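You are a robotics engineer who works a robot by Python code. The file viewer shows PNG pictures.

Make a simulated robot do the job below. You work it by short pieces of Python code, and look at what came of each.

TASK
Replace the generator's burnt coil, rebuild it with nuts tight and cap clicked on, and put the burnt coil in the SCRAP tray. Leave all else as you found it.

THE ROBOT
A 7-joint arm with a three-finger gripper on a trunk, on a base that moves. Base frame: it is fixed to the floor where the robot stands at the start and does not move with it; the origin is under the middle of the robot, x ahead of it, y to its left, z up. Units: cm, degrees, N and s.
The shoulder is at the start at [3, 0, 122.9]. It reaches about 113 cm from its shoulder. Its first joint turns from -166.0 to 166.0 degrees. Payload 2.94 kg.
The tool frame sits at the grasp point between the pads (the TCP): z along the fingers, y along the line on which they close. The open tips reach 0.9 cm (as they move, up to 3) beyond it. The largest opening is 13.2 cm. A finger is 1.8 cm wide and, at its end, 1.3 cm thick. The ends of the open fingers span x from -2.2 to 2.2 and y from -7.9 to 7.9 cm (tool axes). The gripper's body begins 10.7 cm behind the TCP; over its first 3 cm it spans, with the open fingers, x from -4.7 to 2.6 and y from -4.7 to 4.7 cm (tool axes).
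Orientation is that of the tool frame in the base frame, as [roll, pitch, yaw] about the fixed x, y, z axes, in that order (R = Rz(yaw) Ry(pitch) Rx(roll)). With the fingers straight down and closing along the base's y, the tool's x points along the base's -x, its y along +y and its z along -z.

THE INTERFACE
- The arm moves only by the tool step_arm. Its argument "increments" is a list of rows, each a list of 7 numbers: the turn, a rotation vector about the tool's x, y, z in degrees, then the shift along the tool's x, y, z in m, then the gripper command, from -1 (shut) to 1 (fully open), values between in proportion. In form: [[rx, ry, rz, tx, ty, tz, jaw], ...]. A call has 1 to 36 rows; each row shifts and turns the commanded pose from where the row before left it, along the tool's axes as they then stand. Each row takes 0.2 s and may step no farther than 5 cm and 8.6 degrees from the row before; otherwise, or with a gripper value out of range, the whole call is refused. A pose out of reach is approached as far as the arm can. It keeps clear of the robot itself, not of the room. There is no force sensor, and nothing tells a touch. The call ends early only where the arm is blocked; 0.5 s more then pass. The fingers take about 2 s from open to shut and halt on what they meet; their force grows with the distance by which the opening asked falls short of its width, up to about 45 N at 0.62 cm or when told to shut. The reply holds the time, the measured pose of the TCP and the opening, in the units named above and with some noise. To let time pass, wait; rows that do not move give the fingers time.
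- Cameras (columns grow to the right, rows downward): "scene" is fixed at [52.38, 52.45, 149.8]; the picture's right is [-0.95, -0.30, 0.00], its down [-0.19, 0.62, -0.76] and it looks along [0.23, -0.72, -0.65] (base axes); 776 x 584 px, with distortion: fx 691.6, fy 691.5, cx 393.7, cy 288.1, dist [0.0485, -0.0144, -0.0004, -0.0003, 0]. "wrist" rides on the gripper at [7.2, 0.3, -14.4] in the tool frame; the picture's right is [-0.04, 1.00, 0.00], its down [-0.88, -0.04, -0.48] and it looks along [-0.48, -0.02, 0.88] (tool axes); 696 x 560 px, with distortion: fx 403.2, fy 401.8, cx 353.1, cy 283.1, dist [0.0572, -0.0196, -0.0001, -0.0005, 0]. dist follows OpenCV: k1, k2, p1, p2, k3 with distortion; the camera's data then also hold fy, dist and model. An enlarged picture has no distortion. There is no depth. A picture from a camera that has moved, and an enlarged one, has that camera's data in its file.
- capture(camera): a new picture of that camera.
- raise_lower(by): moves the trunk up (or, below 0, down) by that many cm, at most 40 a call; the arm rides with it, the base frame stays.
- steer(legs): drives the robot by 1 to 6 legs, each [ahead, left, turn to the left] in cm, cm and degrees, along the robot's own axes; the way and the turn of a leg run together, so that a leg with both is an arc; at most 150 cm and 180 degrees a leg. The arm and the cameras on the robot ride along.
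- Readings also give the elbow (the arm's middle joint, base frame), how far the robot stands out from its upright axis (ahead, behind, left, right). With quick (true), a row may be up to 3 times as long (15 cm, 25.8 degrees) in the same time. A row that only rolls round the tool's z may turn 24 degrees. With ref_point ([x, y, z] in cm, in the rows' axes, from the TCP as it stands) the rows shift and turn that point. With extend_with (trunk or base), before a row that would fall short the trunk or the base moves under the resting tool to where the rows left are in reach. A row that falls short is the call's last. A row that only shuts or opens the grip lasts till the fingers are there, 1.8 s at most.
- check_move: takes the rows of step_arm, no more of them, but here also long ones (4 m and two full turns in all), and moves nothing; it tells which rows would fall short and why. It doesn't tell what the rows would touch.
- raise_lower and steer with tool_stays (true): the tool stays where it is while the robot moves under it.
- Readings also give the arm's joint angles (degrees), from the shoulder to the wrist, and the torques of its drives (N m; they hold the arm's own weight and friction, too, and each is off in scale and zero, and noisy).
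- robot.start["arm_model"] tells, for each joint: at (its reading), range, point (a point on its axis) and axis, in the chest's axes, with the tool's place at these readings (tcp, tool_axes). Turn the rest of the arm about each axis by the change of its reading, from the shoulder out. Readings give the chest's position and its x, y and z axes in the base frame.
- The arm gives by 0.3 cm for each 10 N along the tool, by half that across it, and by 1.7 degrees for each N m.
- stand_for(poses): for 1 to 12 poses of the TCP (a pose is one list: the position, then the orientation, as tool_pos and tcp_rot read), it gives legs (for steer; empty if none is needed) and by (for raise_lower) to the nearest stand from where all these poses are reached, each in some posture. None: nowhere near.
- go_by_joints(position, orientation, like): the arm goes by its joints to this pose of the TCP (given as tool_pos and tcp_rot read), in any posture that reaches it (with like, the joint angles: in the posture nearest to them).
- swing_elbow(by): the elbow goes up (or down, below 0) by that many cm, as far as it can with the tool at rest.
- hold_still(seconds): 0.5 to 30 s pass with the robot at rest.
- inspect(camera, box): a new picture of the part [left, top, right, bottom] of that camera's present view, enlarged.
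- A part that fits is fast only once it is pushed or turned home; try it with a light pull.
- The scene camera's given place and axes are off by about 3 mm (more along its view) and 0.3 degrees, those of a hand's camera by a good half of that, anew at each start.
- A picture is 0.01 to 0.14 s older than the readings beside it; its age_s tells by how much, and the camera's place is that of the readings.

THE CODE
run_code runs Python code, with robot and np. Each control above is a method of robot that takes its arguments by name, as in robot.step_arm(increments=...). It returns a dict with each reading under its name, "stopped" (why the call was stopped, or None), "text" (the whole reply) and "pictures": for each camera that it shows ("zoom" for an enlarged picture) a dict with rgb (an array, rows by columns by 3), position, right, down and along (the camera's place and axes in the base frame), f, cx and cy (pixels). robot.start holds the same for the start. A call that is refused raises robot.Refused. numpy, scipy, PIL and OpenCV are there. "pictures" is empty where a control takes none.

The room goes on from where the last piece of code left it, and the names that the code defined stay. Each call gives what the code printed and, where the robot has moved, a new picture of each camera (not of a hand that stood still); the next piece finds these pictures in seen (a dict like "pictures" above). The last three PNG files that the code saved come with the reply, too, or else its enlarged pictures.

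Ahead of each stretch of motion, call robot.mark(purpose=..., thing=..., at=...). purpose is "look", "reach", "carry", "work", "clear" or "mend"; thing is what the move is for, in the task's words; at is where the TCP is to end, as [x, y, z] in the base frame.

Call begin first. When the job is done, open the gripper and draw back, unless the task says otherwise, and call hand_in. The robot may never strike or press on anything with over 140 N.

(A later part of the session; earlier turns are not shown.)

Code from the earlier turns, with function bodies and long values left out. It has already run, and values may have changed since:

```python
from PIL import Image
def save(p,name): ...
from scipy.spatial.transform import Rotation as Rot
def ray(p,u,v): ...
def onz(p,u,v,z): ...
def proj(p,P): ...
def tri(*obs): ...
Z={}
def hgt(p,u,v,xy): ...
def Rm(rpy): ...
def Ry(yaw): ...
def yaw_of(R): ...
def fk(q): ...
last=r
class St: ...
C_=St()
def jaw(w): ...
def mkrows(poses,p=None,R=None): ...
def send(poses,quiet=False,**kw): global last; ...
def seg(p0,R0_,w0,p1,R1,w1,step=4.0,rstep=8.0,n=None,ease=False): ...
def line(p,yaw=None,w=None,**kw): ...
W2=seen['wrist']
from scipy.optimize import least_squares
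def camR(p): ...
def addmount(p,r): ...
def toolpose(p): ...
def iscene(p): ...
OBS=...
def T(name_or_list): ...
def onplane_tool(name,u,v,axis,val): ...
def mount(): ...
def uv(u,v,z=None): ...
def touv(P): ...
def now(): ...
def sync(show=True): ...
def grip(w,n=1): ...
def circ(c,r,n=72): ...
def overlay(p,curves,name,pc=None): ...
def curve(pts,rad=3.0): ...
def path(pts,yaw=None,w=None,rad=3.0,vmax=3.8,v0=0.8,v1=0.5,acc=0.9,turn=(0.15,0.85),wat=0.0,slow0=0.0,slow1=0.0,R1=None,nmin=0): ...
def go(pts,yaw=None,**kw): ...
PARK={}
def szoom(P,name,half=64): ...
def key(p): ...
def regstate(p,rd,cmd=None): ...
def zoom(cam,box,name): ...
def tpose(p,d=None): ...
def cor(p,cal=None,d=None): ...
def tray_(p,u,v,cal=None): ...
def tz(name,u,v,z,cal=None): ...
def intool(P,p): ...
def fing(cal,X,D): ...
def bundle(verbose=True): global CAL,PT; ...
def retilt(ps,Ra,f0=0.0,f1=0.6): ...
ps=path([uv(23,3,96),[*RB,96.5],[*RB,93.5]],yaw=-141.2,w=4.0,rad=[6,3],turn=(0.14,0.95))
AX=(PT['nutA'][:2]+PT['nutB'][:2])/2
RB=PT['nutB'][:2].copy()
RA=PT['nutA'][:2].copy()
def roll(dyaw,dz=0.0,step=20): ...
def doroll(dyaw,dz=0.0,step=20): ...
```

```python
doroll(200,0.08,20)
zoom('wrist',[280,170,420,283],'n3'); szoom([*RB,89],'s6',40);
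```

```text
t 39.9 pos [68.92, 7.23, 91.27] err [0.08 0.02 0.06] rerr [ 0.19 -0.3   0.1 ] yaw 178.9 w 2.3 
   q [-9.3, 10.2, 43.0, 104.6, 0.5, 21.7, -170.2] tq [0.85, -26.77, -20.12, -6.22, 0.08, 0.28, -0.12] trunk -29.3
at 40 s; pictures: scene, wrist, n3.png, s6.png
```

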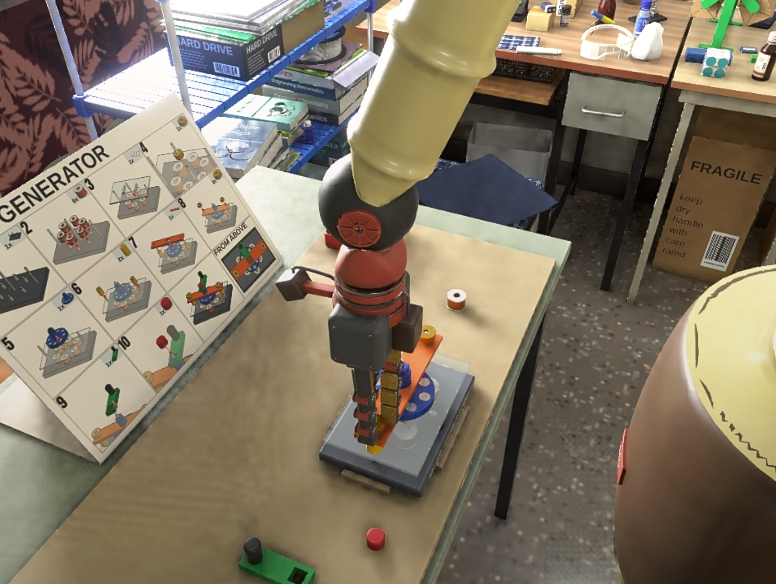

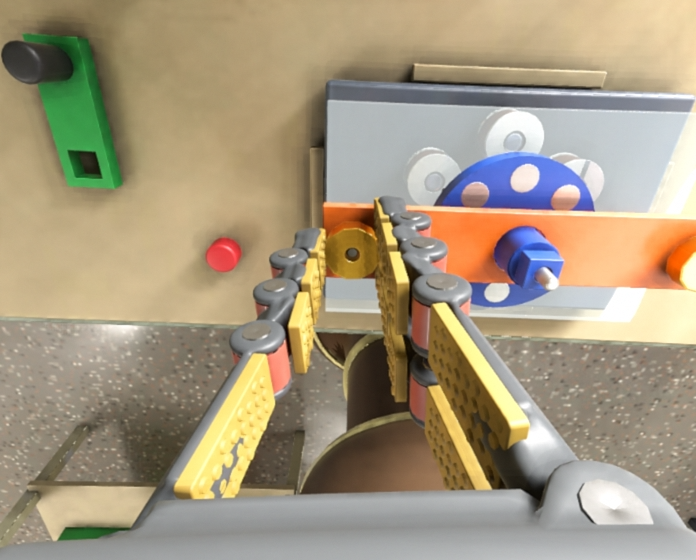

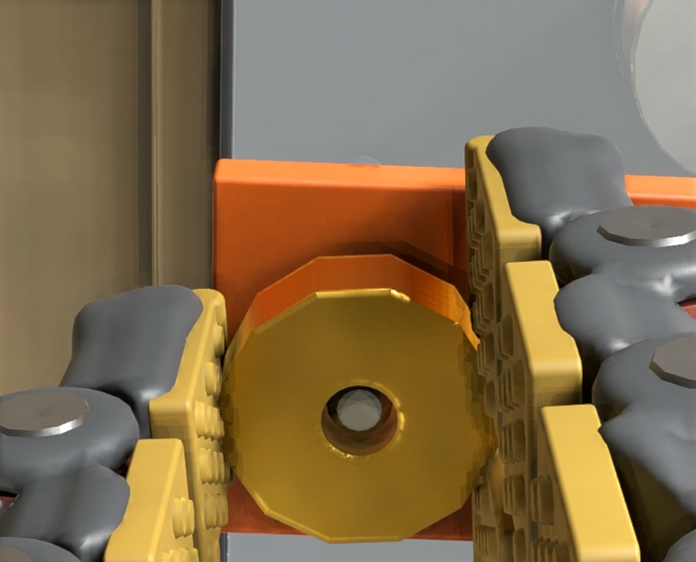

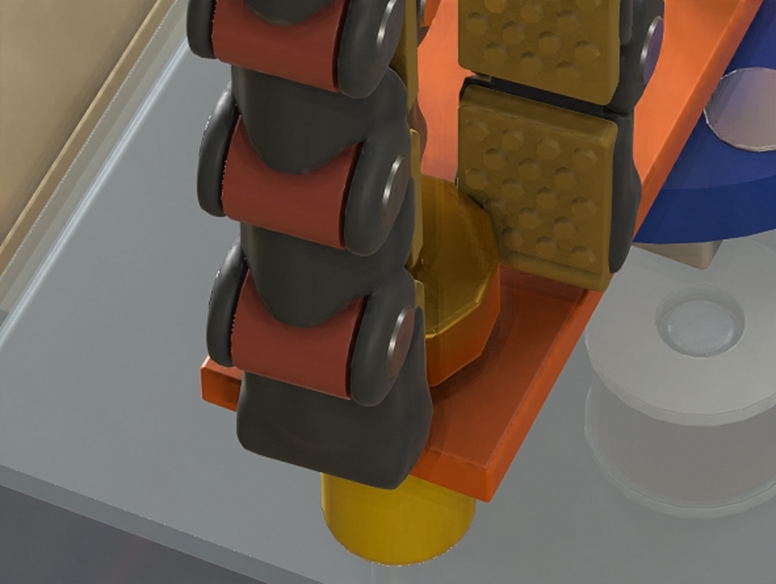

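```python
send(line(C_.p+[0,0,0.25],n=2))
zoom('wrist',[280,170,420,283],'n4'); szoom([*RB,89],'s7',40);
```

```text
t 40.7 pos [68.85, 7.22, 91.38] err [ 0.01  0.01 -0.08] rerr [ 0.39 -0.31  0.  ] yaw 178.8 w 2.3 
   q [-9.1, 10.0, 42.9, 104.7, 1.1, 21.8, -170.8] tq [0.76, -28.29, -21.95, -7.15, 0.14, 0.28, -0.06] trunk -29.3
at 41 s; pictures: scene, wrist, n4.png, s7.png
```

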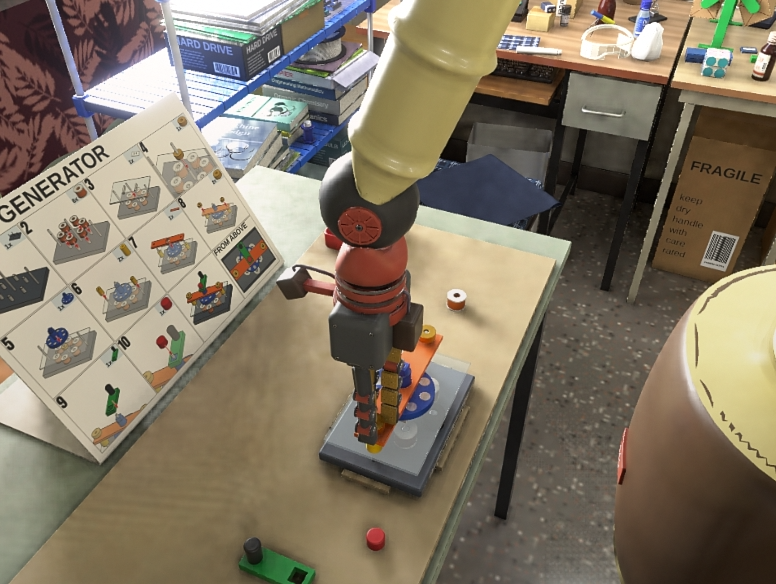

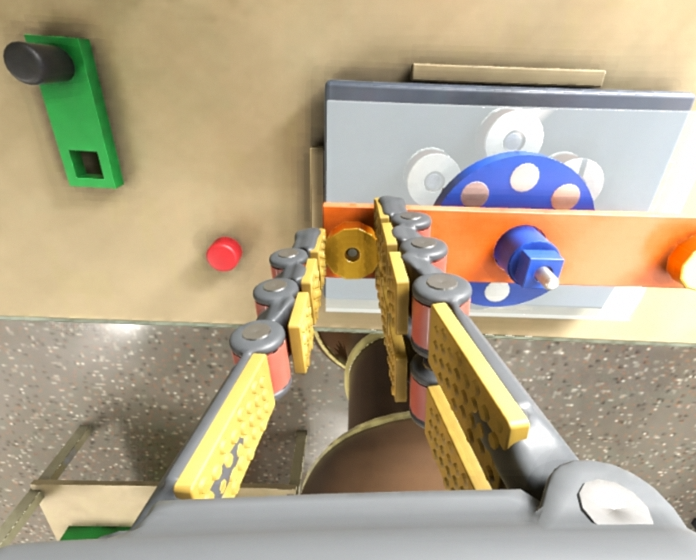

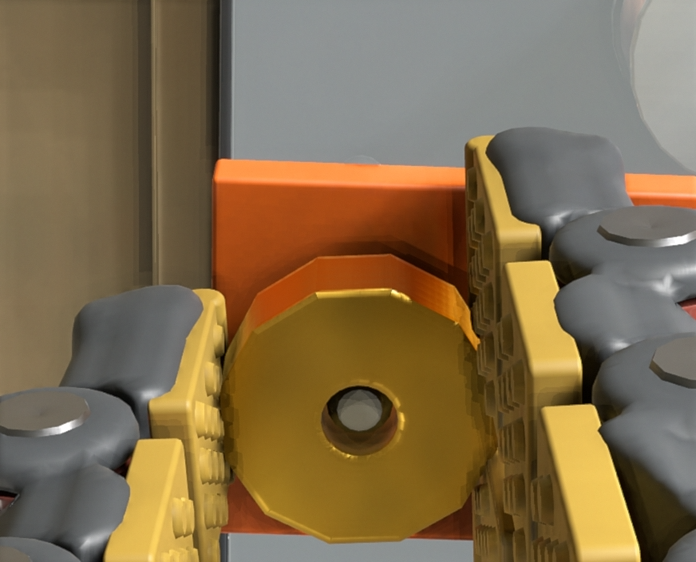

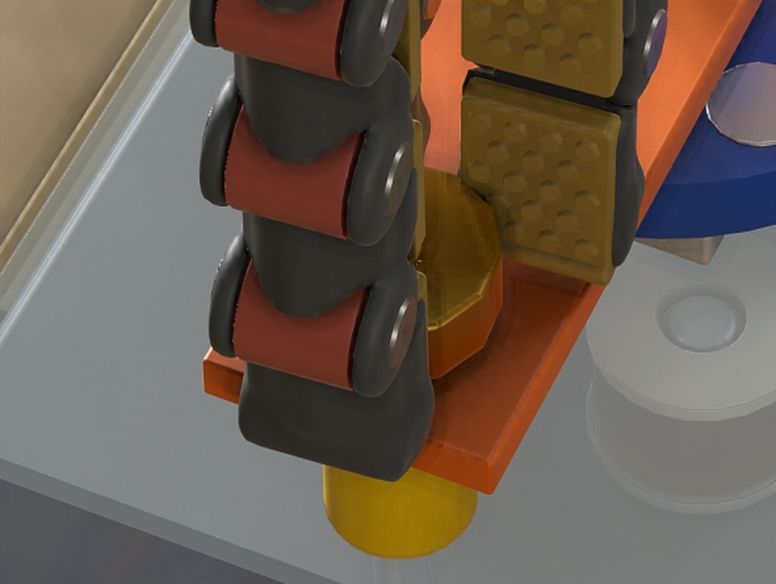

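```python
robot.mark(purpose='work',thing='left nut',at=list(C_.p))
send(line(C_.p-[0,0,0.27],n=2),quiet=True)
def rewind(dyaw,wopen=3.5):
    send([(C_.p.copy(),C_.R,wopen)],quiet=True)
    doroll(dyaw,0,23.6)
rewind(-330)
zoom('wrist',[280,170,420,283],'n5')
grip(1.5)
doroll(330,0.1375+0.1,22)
zoom('wrist',[280,170,420,283],'n6'); szoom([*RB,89],'s8',40);
```

```text
t 45.6 pos [68.88, 7.18, 91.32] err [ 0.04 -0.03  0.13] rerr [-0.27  0.08  0.  ] yaw -151.2 w 3.45 
   q [-9.6, 9.7, 43.8, 103.6, -0.8, 22.7, 161.5] tq [-0.79, -23.86, -18.87, -5.96, 0.22, 0.05, -0.11] trunk -29.3 
t 46.9 pos [68.86, 7.25, 91.38] err [0.02 0.04 0.19] rerr [-0.3  -0.28 -0.  ] yaw -151.2 w 2.32 
   q [-9.6, 9.6, 43.9, 103.7, -0.7, 22.4, 161.3] tq [0.36, -22.57, -18.58, -6.68, 0.15, -0.18, -0.15] trunk -29.3 
t 50.4 pos [68.93, 7.25, 91.54] err [0.09 0.04 0.11] rerr [ 0.1 -0.1  0. ] yaw 178.8 w 2.32 
   q [-9.3, 9.5, 43.5, 104.3, 0.2, 22.2, -169.9] tq [0.88, -26.96, -20.54, -6.12, 0.33, 0.54, -0.05] trunk -29.3
at 50 s; pictures: scene, wrist, n5.png, n6.png, s8.png
```

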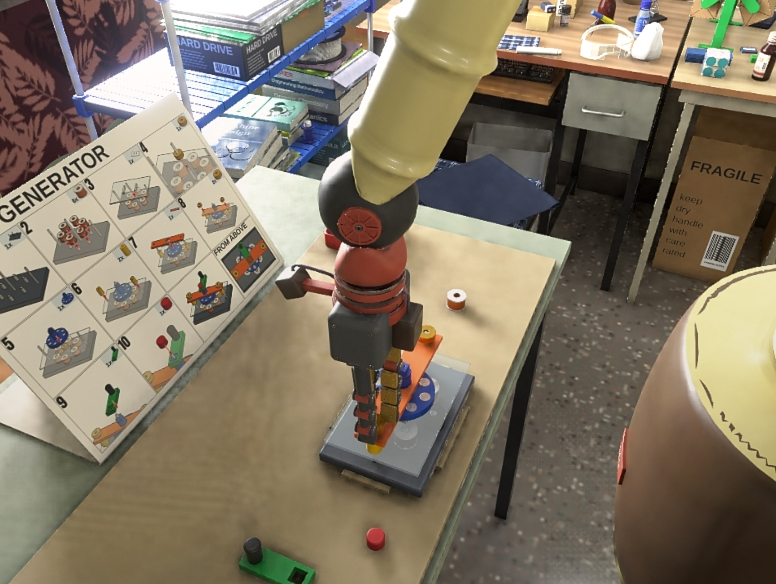

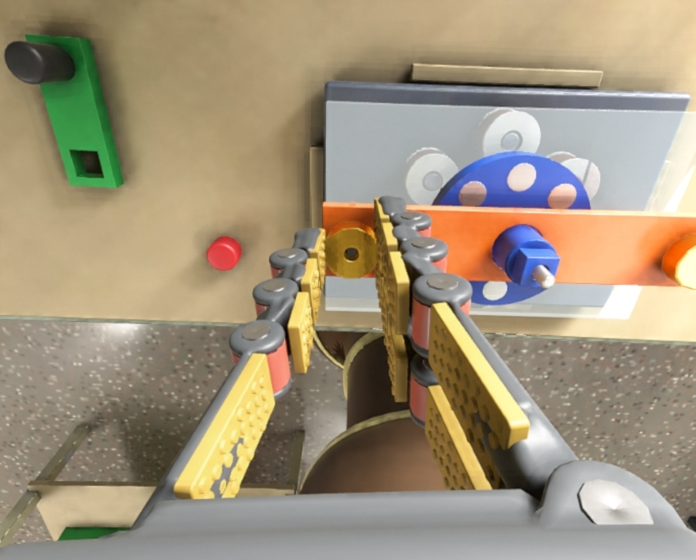

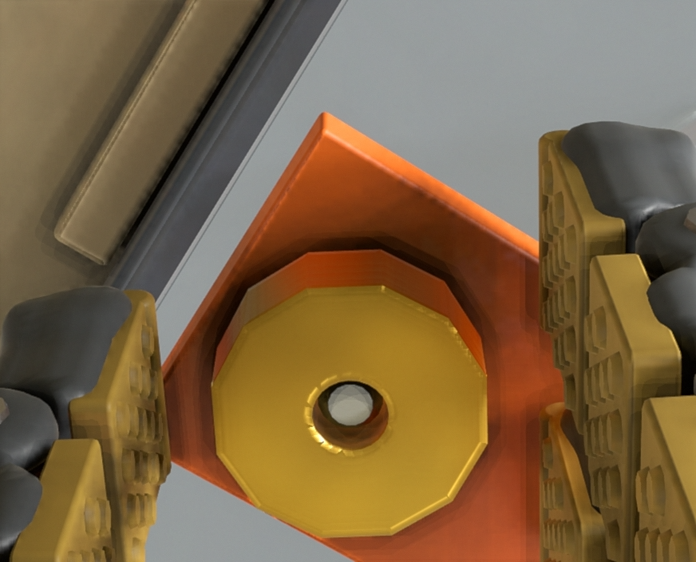

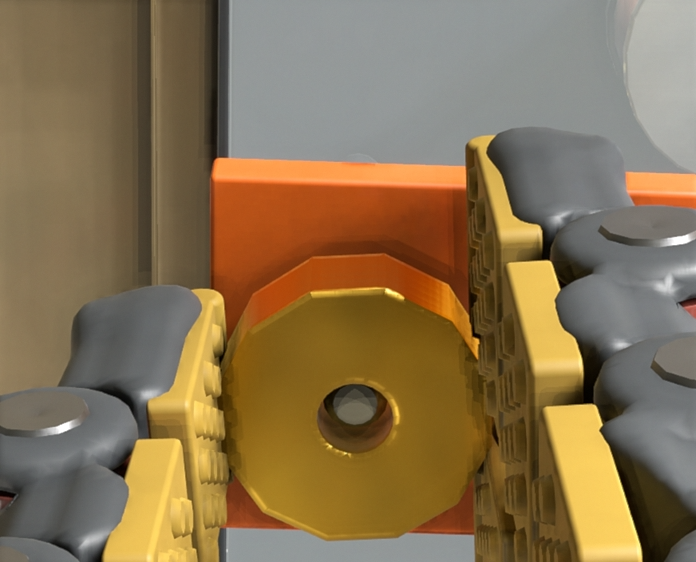

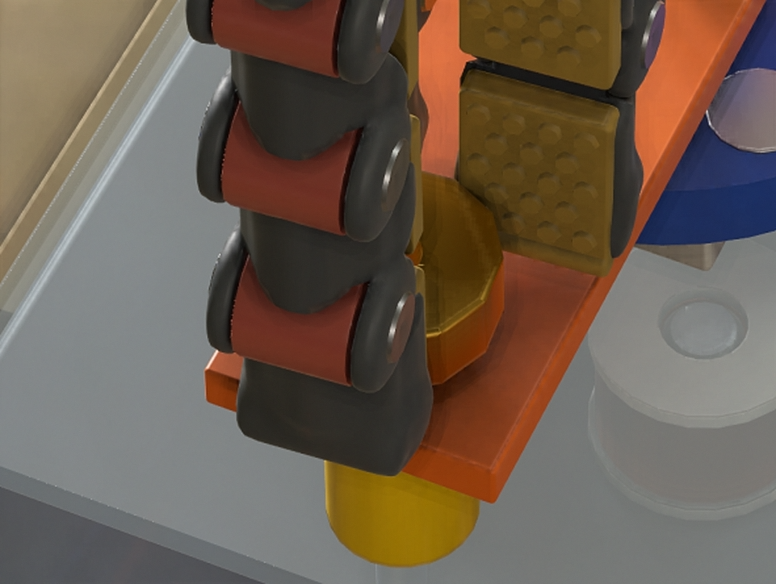

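```python
send(line(C_.p+[0,0,0.15],n=1))
zoom('wrist',[280,170,420,283],'n7'); szoom([*RB,89],'s9',40);
ims=[Z[n]['rgb'][360:480,296:416] for n in ('n1','n2','n3','n5','n6','n7')]
Image.fromarray(np.vstack([np.hstack(ims[:3]),np.hstack(ims[3:])])).resize((1080,720),Image.BICUBIC).save('cmp.png')
```

```text
t 50.7 pos [68.93, 7.23, 91.57] err [ 0.09  0.02 -0.01] rerr [ 0.1 -0.1  0. ] yaw 178.8 w 2.32 
   q [-9.3, 9.5, 43.5, 104.3, 0.4, 22.2, -170.1] tq [0.4, -27.83, -22.06, -6.91, 0.26, 0.39, 0.01] trunk -29.3
at 51 s; pictures: scene, wrist, n7.png, s9.png, cmp.png
```

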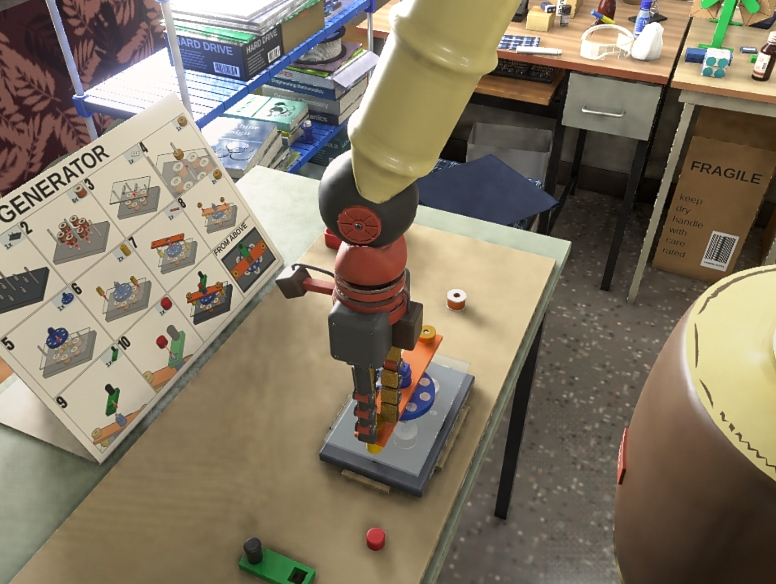

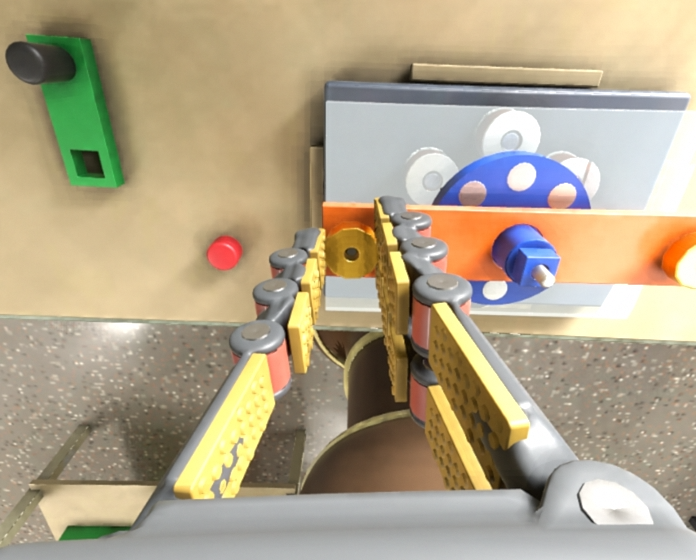

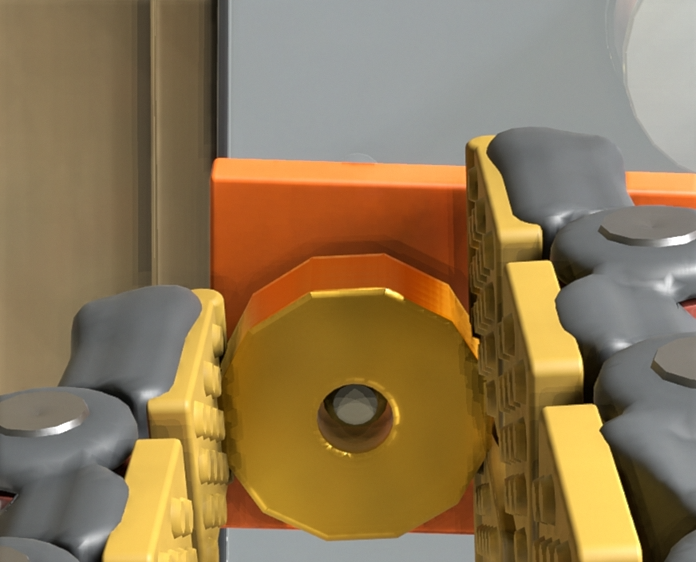

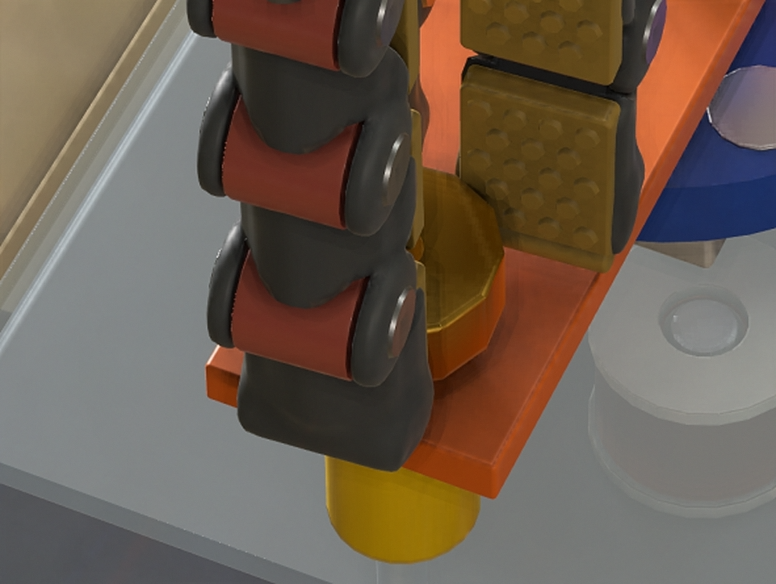

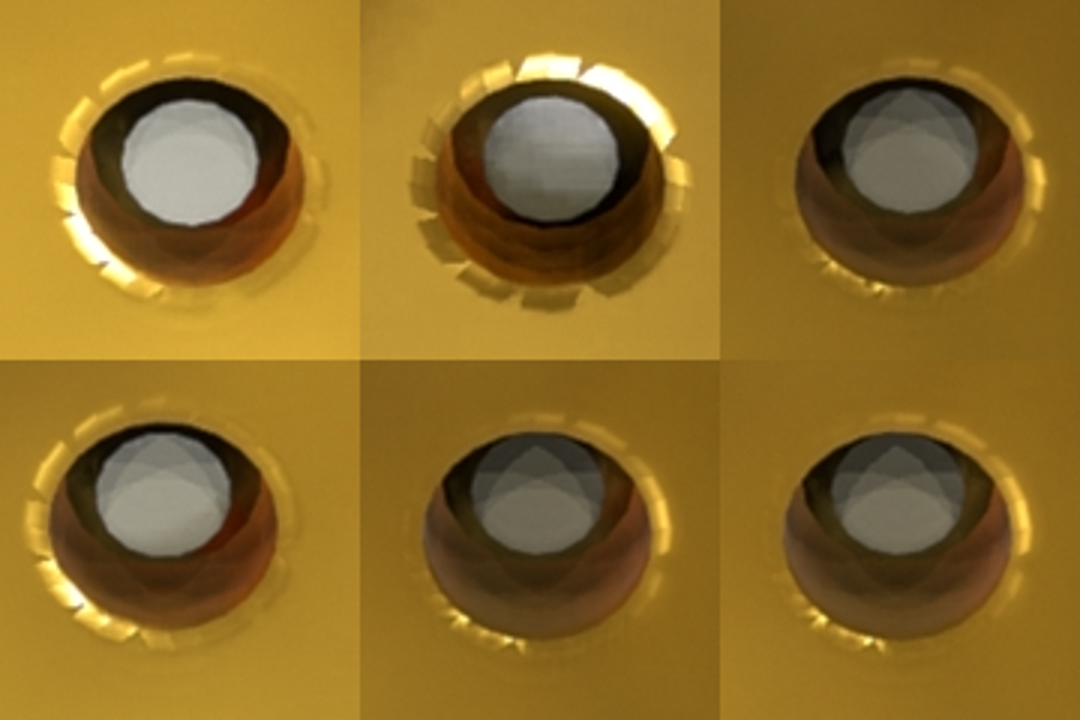

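```python
HOLE=[Z['n1']['rgb'][360:480,296:416],Z['n3']['rgb'][360:480,296:416],Z['n6']['rgb'][360:480,296:416]]
def showholes():
    ims=HOLE[-6:]; ims=ims+[np.zeros_like(ims[0])]*(6-len(ims))
    Image.fromarray(np.vstack([np.hstack(ims[:3]),np.hstack(ims[3:])])).resize((1080,720),Image.BICUBIC).save('cmp.png')
BIAS=0.13
def unstroke(ang=330,back=BIAS):
    send([(C_.p-[0,0,back],C_.R,3.5)]+[(C_.p-[0,0,back],C_.R,3.5)],quiet=True)
    y=C_.yaw-ang; send(roll(-ang,0,23.6),quiet=True); C_.yaw=y
    send([(C_.p.copy(),C_.R,1.5)],quiet=True)
    doroll(ang,ang/3600+BIAS,23.6)
    p=zoom('wrist',[280,170,420,283],'n'); HOLE.append(p['rgb'][360:480,296:416]); showholes()
send(line(C_.p-[0,0,0.17],n=1),quiet=True)
unstroke(); szoom([*RB,89],'s',40);
```

```text
t 60.5 pos [68.77, 7.24, 91.72] err [-0.07  0.03  0.22] rerr [ 0.1  0.1 -0. ] yaw 178.8 w 2.33 
   q [-9.3, 9.3, 43.7, 103.9, 0.4, 22.9, -170.0] tq [0.74, -26.5, -21.32, -8.1, 0.09, -0.02, -0.12] trunk -29.3
at 60 s; pictures: scene, wrist, n.png, cmp.png, s.png
```

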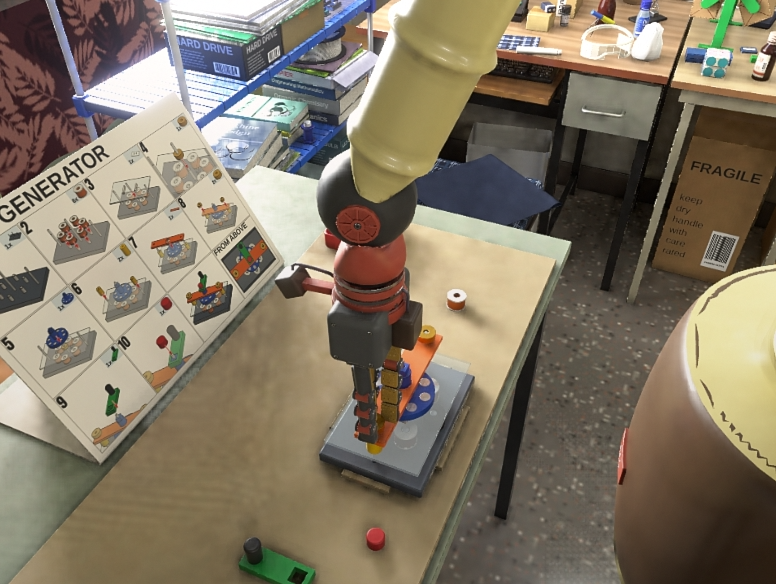

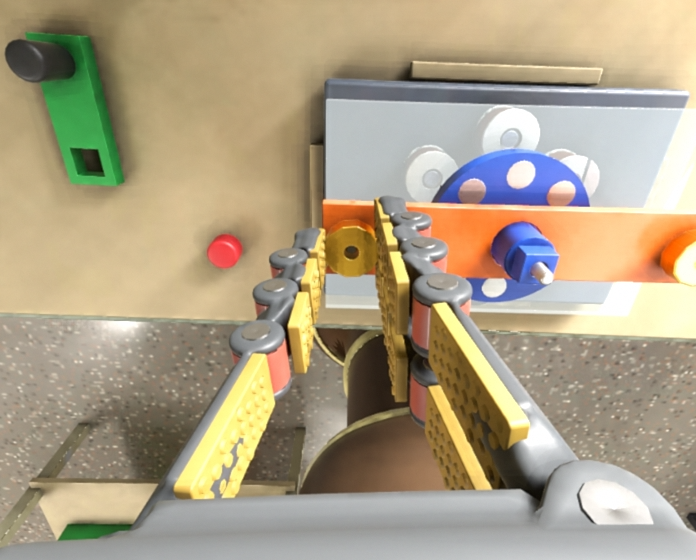

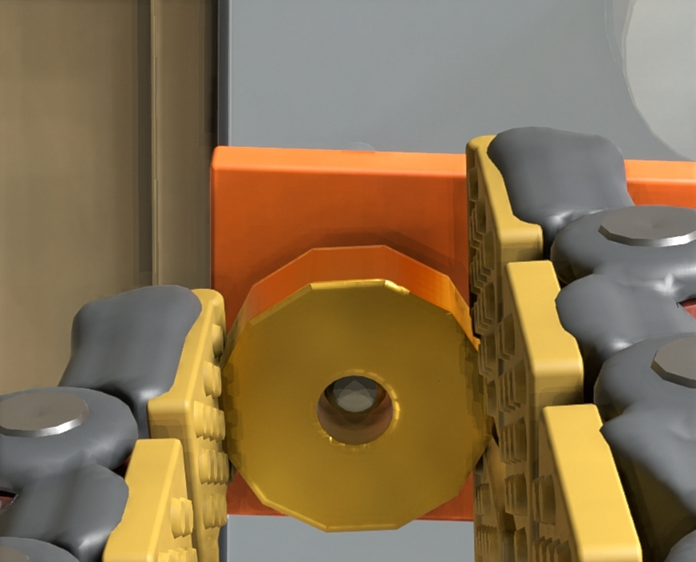

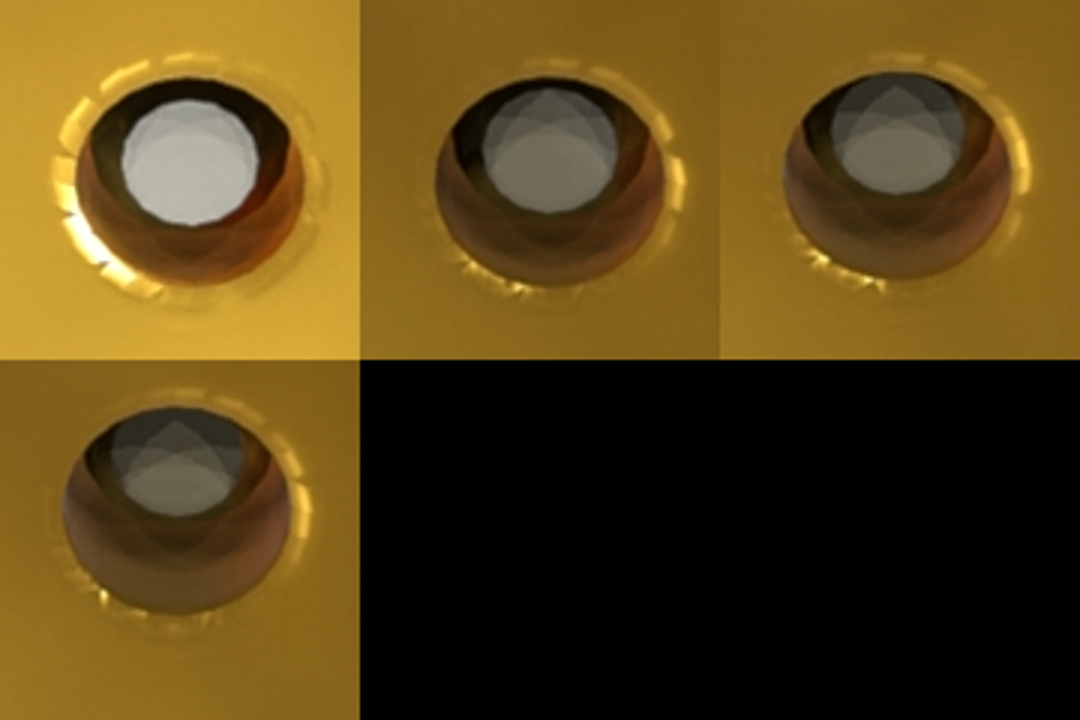

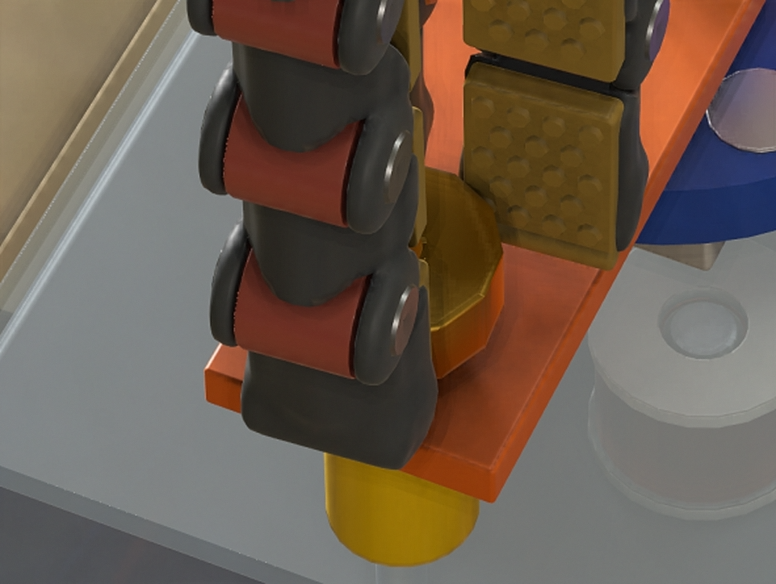

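```python
unstroke(back=BIAS+0.04)
```

```text
t 69.4 pos [68.79, 7.34, 91.77] err [-0.05  0.13  0.22] rerr [ 0.2 -0.   0.1] yaw 178.9 w 2.3 
   q [-9.2, 9.2, 43.6, 104.0, 0.8, 22.9, -170.6] tq [2.02, -24.55, -20.4, -7.28, -0.4, 0.02, -0.04] trunk -29.3
at 69 s; pictures: scene, wrist, n.png, cmp.png
```

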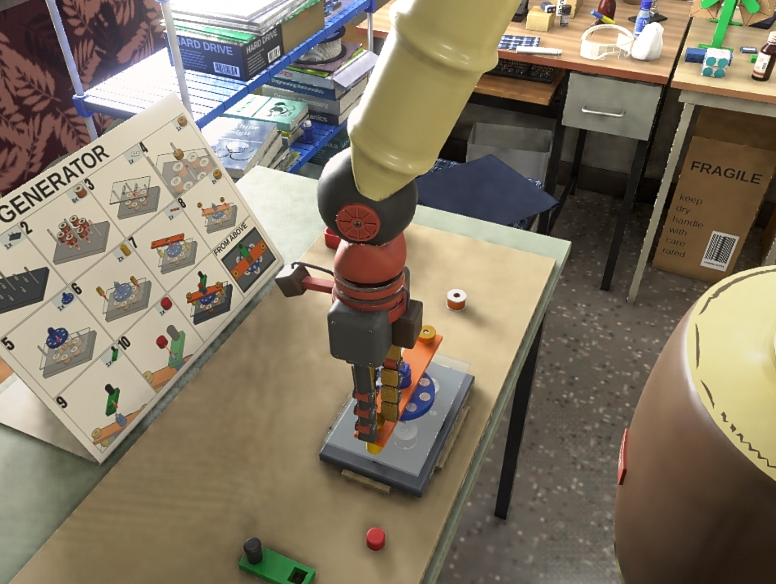

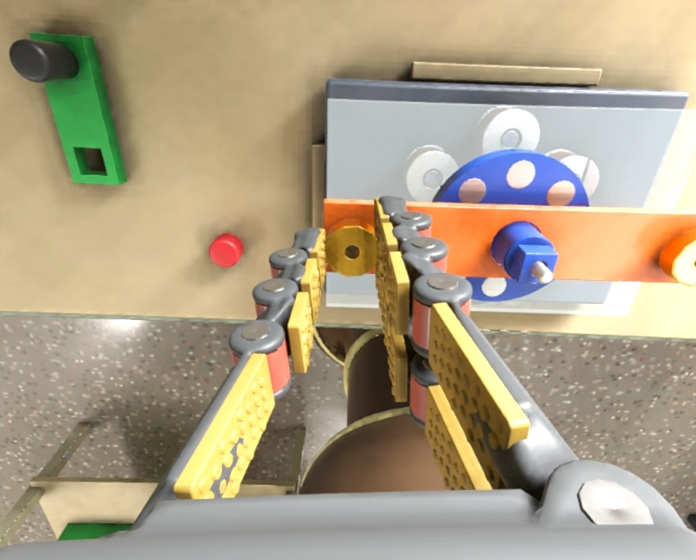

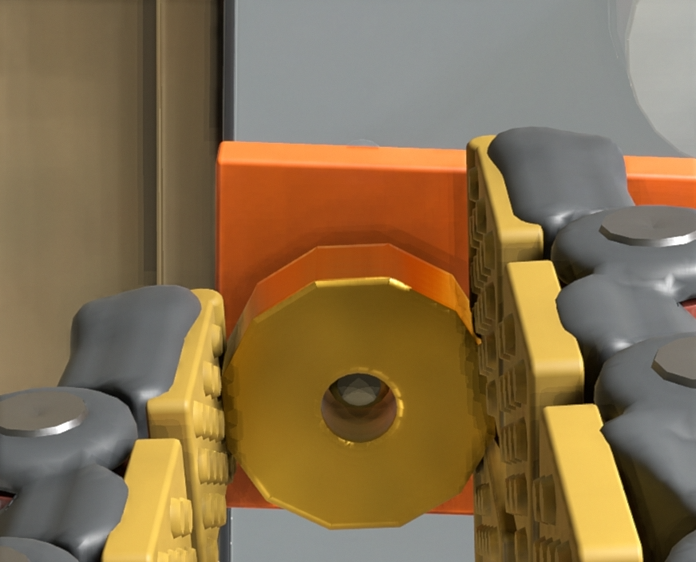

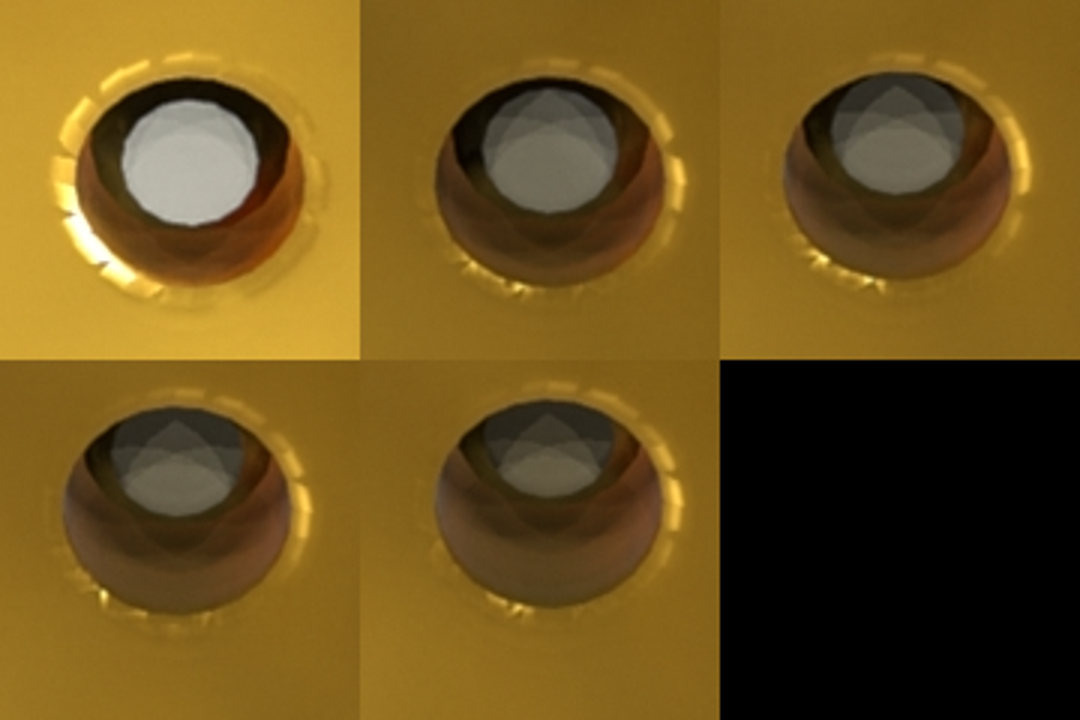

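```python
def unstroke(ang=330,back=BIAS,shift=(0,0)):
    p=C_.p+[shift[0],shift[1],-back]
    send([(C_.p-[0,0,back],C_.R,3.5),(p,C_.R,3.5)],quiet=True)
    y=C_.yaw-ang; send(roll(-ang,0,23.6),quiet=True); C_.yaw=y
    zoom('wrist',[280,170,420,283],'no'); print('open err',np.array(last['tool_pos'])-C_.p,toolpose(Z['no'])[0]-C_.p)
    send([(C_.p.copy(),C_.R,1.5)],quiet=True)
    doroll(ang,ang/3600+BIAS,23.6)
    p=zoom('wrist',[280,170,420,283],'n'); HOLE.append(p['rgb'][360:480,296:416]); showholes()
unstroke(back=BIAS+0.1)
```

```text
open err [0.17 0.01 0.35] [-0.04  0.01  0.33]
t 78.3 pos [68.73, 7.18, 92.0] err [-0.11 -0.03  0.46] rerr [-0.3  -0.09 -0.1 ] yaw 178.7 w 2.32 
   q [-9.6, 9.1, 43.4, 104.0, -0.7, 23.3, -168.7] tq [-0.56, -23.87, -18.6, -6.38, 0.21, 0.04, -0.06] trunk -29.3
at 78 s; pictures: scene, wrist, no.png, n.png, cmp.png
```

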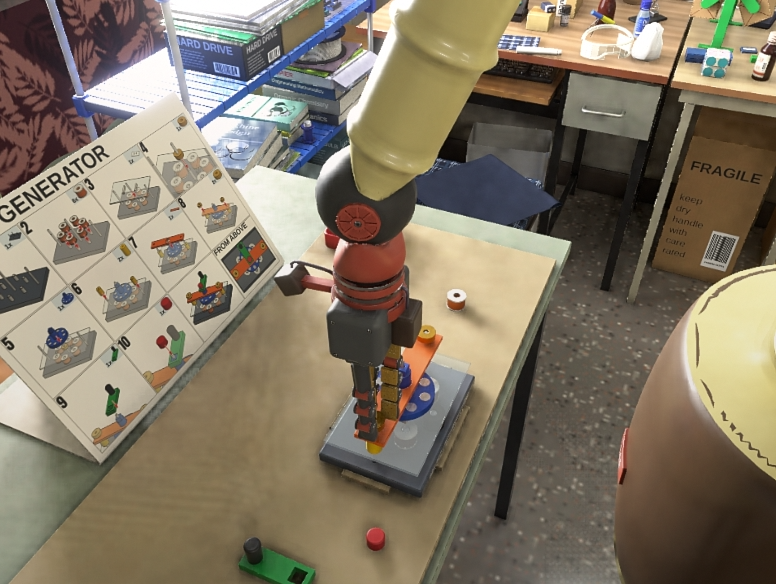

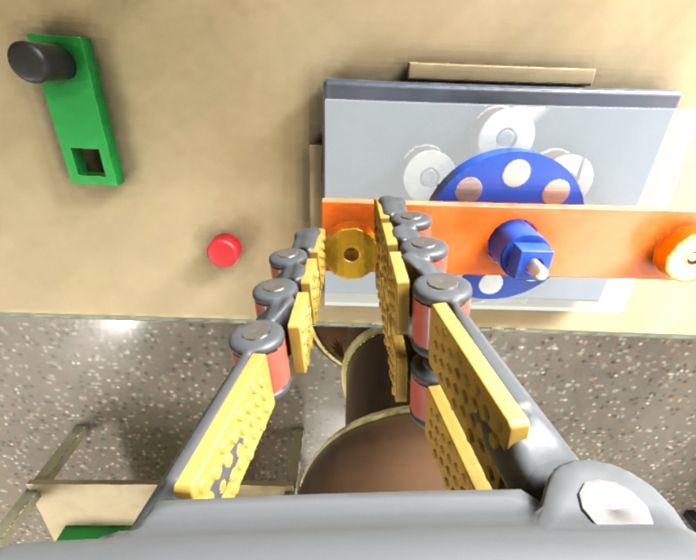

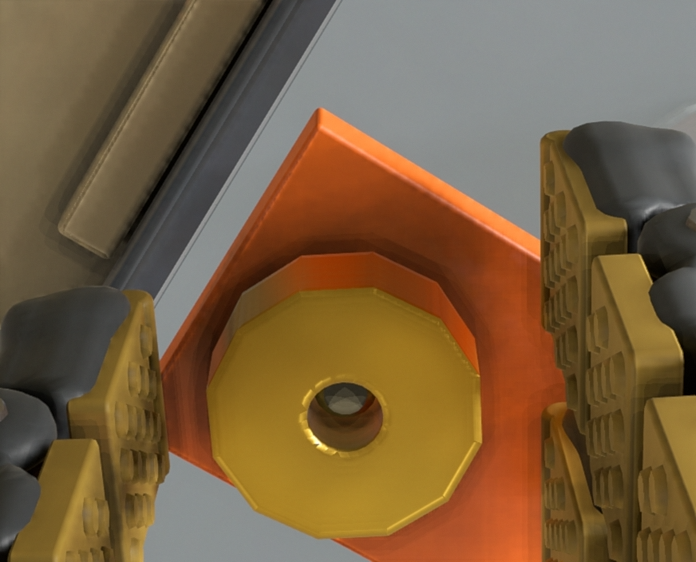

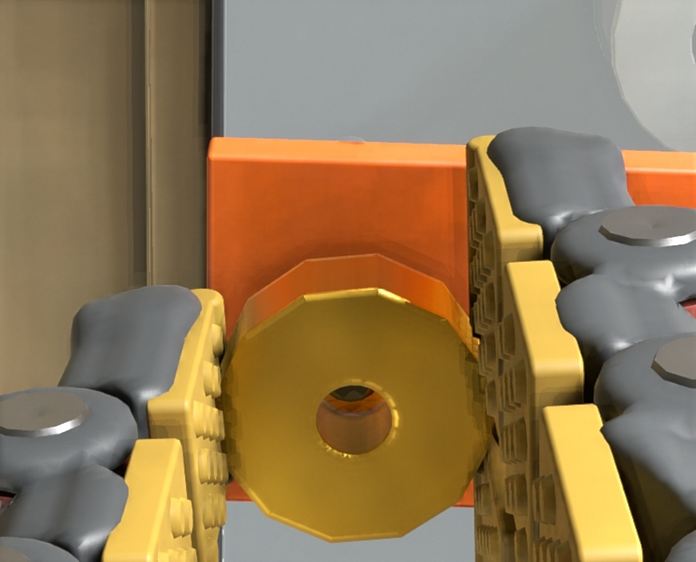

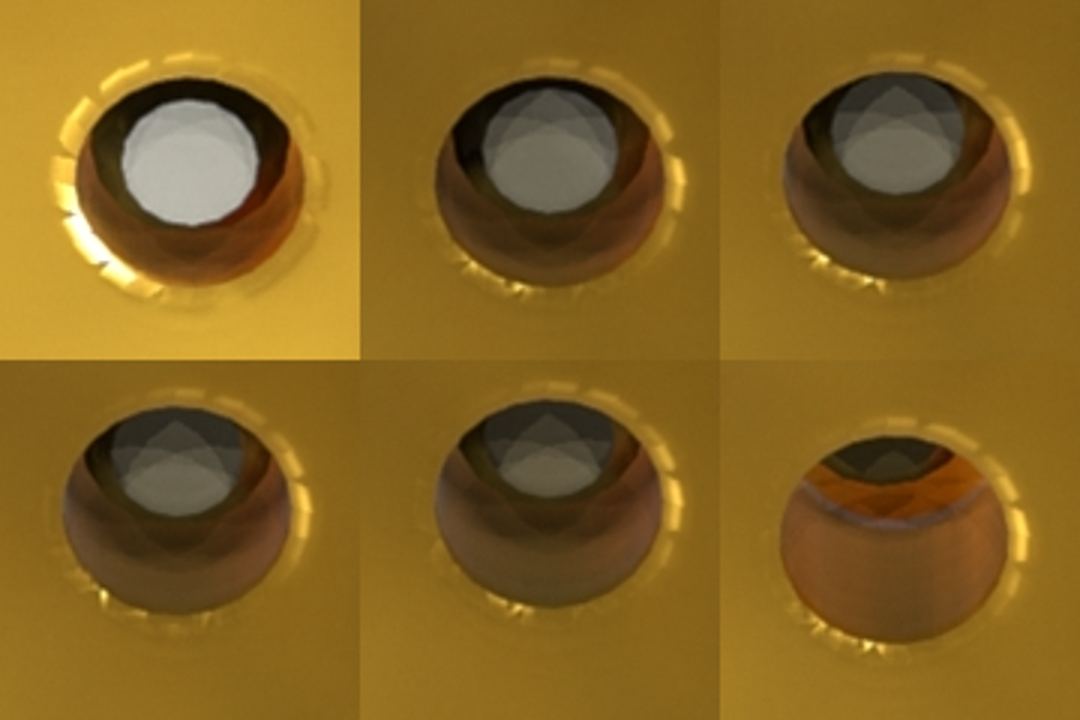

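```python
def anchor(t=None,wt=1.0):
    """re-anchor the commanded position on the readings (mean of the reading and the camera's pose) or on a measured position"""
    if t is None: t=(np.array(last['tool_pos'])+now()[0])/2
    d=(np.array(t)-C_.p)*wt; C_.p=C_.p+d; print('anchor',d,'->',C_.p)
anchor(C_.p+[0,0,0.4])
robot.mark(purpose='carry',thing='left nut',at=list(C_.p+[0,0,1.8]))
send(line(C_.p+[0,0,1.8],step=0.5,ease=True))
zoom('wrist',[280,170,420,283],'nB_up'); szoom([*RB,89.5],'sB_up',40); szoom([*RA,89],'sA',40);
```

```text
anchor [0.  0.  0.4] -> [68.84  7.21 91.94]
t 79.8 pos [68.88, 7.2, 93.8] err [ 0.04 -0.01  0.06] rerr [-0.3   0.11 -0.1 ] yaw 178.7 w 2.32 
   q [-9.5, 7.4, 42.3, 104.8, -0.6, 25.3, -168.7] tq [0.13, -22.69, -19.15, -7.06, 0.35, 0.1, -0.08] trunk -29.3
at 80 s; pictures: scene, wrist, nB_up.png, sB_up.png, sA.png
```

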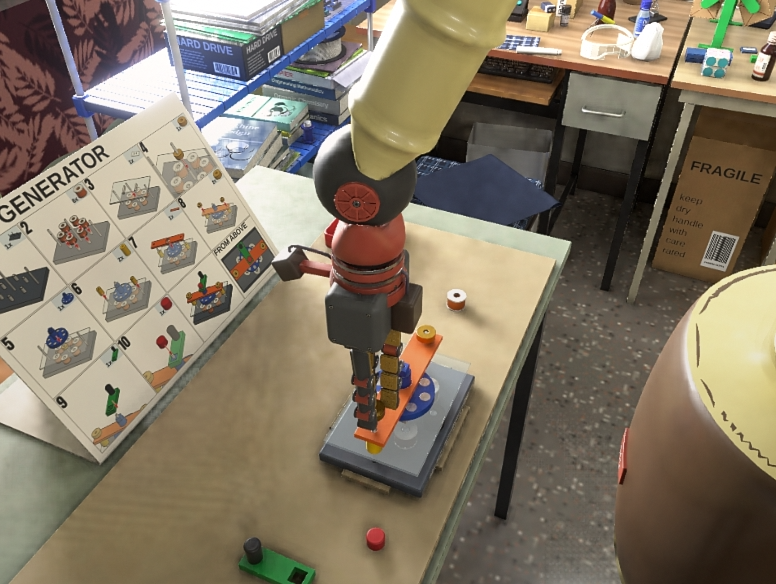

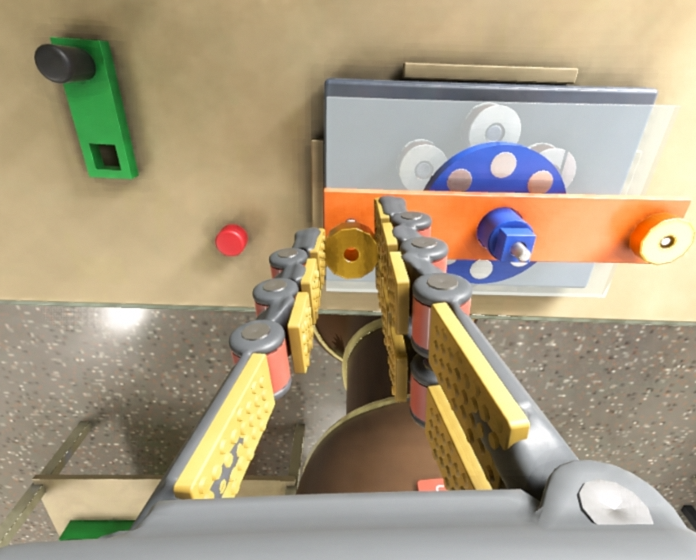

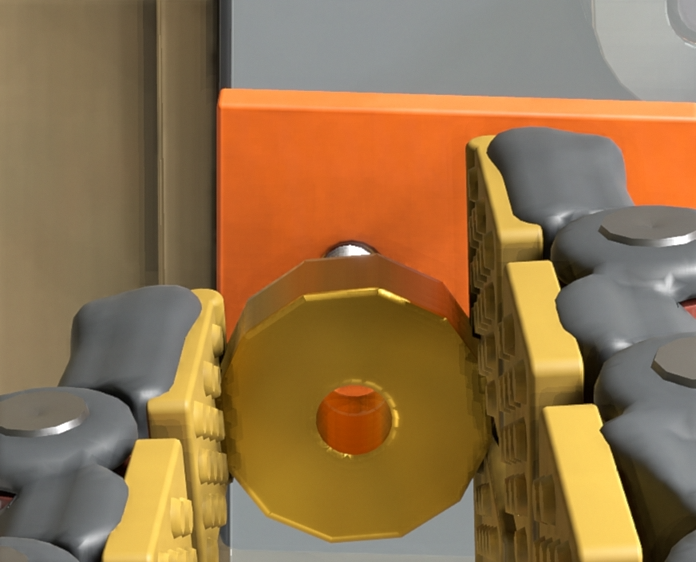

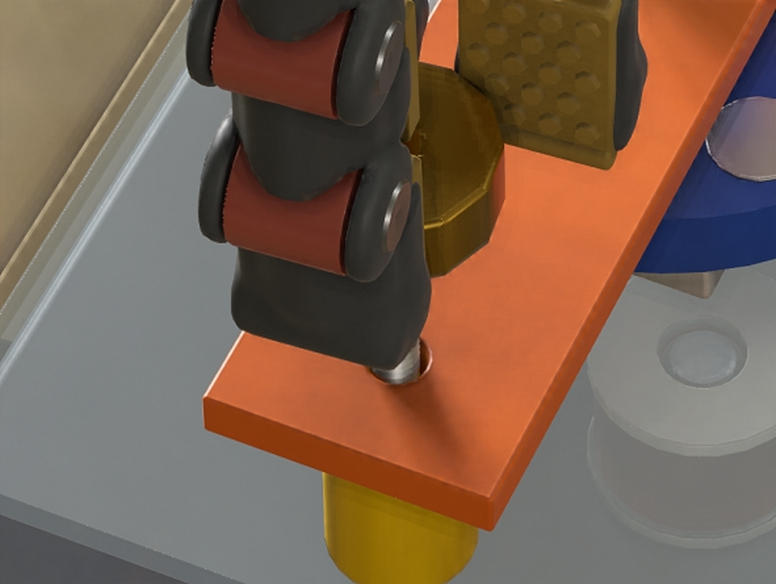

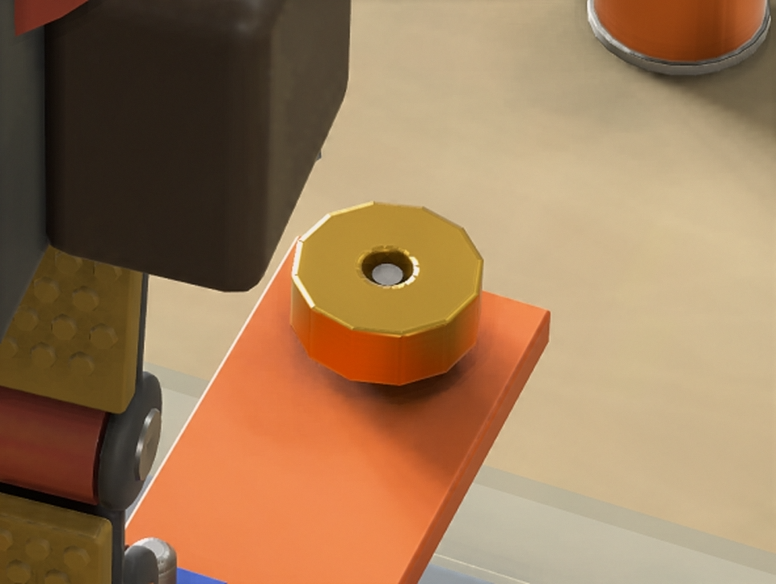

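```python
def nutfit(im,pts,R=1.25):
    def f(x):
        P=np.array([tz(im,u,v,x[2]) for u,v in pts]); return np.linalg.norm(P[:,:2]-x[:2],axis=1)-R
    return least_squares(f,[0,0,1.8]).x
print(nutfit('nB_up',[(303,293),(378,289),(445,315),(267,513),(329,541),(402,537),(461,497),(248,330)]))
print(nutfit('n0',[(313,287),(386,285),(451,318),(489,376),(490,441),(455,500),(394,535),(319,537),(254,504),(216,447),(214,381),(249,322)]))
for z in (1.5,1.7,1.9): print(z,tz('nB_up',354,419,z),tz('n0',352,413,z),tz('n1',358,419,z))
print(tpose(Z['n0'])[0],tpose(Z['nB_up'])[0])
```

```text
[-0.05  0.04  1.77]
[0.02 0.02 1.68]
1.5 [0.07 0.04 1.5 ] [0.12 0.02 1.5 ] [0.06 0.07 1.5 ]
1.7 [-0.03  0.03  1.7 ] [0.03 0.02 1.7 ] [-0.03  0.07  1.7 ]
1.9 [-0.12  0.03  1.9 ] [-0.06  0.01  1.9 ] [-0.12  0.06  1.9 ]
[68.79  7.2  91.14] [68.84  7.25 93.76]
at 80 s; pictures: none, as the robot has not moved
```

```python
import inspect as _i
def path(pts,yaw=None,w=None,rad=3.0,vmax=3.8,v0=0.8,v1=0.5,acc=0.9,turn=(0.15,0.85),wat=0.0,slow0=0.0,slow1=0.0,rmax=14.0):
    P,L=curve([C_.p]+list(pts),rad); T_=L[-1]
    y0=C_.yaw; yaw=y0 if yaw is None else yaw; dy=yaw-y0
    D=Rot.from_matrix(C_.R@Ry(y0).T).as_rotvec()
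    def yw(s):
        f=np.clip((s/T_-turn[0])/(turn[1]-turn[0]),0,1); f=0.6*f+0.4*(3*f*f-2*f**3); return y0+dy*f
    ss=[0.]
    while ss[-1]<T_-1e-9:
        s=ss[-1]; v=min(vmax,np.sqrt(v0**2+2*acc*max(0,s-slow0)),np.sqrt(v1**2+2*acc*0.6*max(0,T_-slow1-s-v1)))
        while abs(yw(s+v)-yw(s))>(rmax if len(ss)>1 or np.linalg.norm(D)<1e-6 else 5): v*=0.95
        ss.append(s+v)
    ss=np.array(ss); ss[-1]=T_
    if len(ss)>2 and ss[-1]-ss[-2]<0.3*v1 and abs(yw(ss[-1])-yw(ss[-3]))<rmax: ss=np.delete(ss,-2)
    out=[]
    for s in ss[1:]:
        p=np.array([np.interp(s,L,P[:,k]) for k in range(3)])
        out.append((p,Ry(yw(s)),C_.w if (w is None or s/T_<wat) else w))
    path.yaw=yaw
    return out
def anchorR(wt=1.0):
    Ra=Rot.from_matrix([Rm(last['tcp_rot']),now()[1]]).mean().as_matrix()
    d=Rot.from_matrix(Ra@C_.R.T).as_rotvec()*wt; C_.R=Rot.from_rotvec(d).as_matrix()@C_.R; print('anchorR',np.degrees(d))
anchorR(0.8)
TZ=81.02
PARK['nutB']=uv(16,3,TZ+3.0-0.08)
robot.mark(purpose='carry',thing='left nut',at=list(PARK['nutB']))
go([C_.p+[0,0,1],uv(16,3,94.5),PARK['nutB']],yaw=-1.2,rad=[1,6],turn=(0.05,0.8))
zoom('wrist',[280,170,420,283],'a')
robot.mark(purpose='clear',thing='left nut',at=list(C_.p))
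grip(4.0)
zoom('wrist',[280,170,420,283],'nutB_rel'); szoom(uv(16,3,82),'b',40);
```

```text
anchorR [-0.24  0.05 -0.1 ]
Traceback (most recent call last):
  File "code41", line 29, in <module>
    go([C_.p+[0,0,1],uv(16,3,94.5),PARK['nutB']],yaw=-1.2,rad=[1,6],turn=(0.05,0.8))
    ~~^^^^^^^^^^^^^^^^^^^^^^^^^^^^^^^^^^^^^^^^^^^^^^^^^^^^^^^^^^^^^^^^^^^^^^^^^^^^^^
  File "code21", line 48, in go
    r=send(ps); C_.yaw=y; return r
  File "code11", line 19, in send
    r=robot.step_arm(increments=mkrows(ch),**kw); last=r
Refused: row 2 steps farther than a row can; nothing moved
at 80 s; pictures: scene, wrist
```

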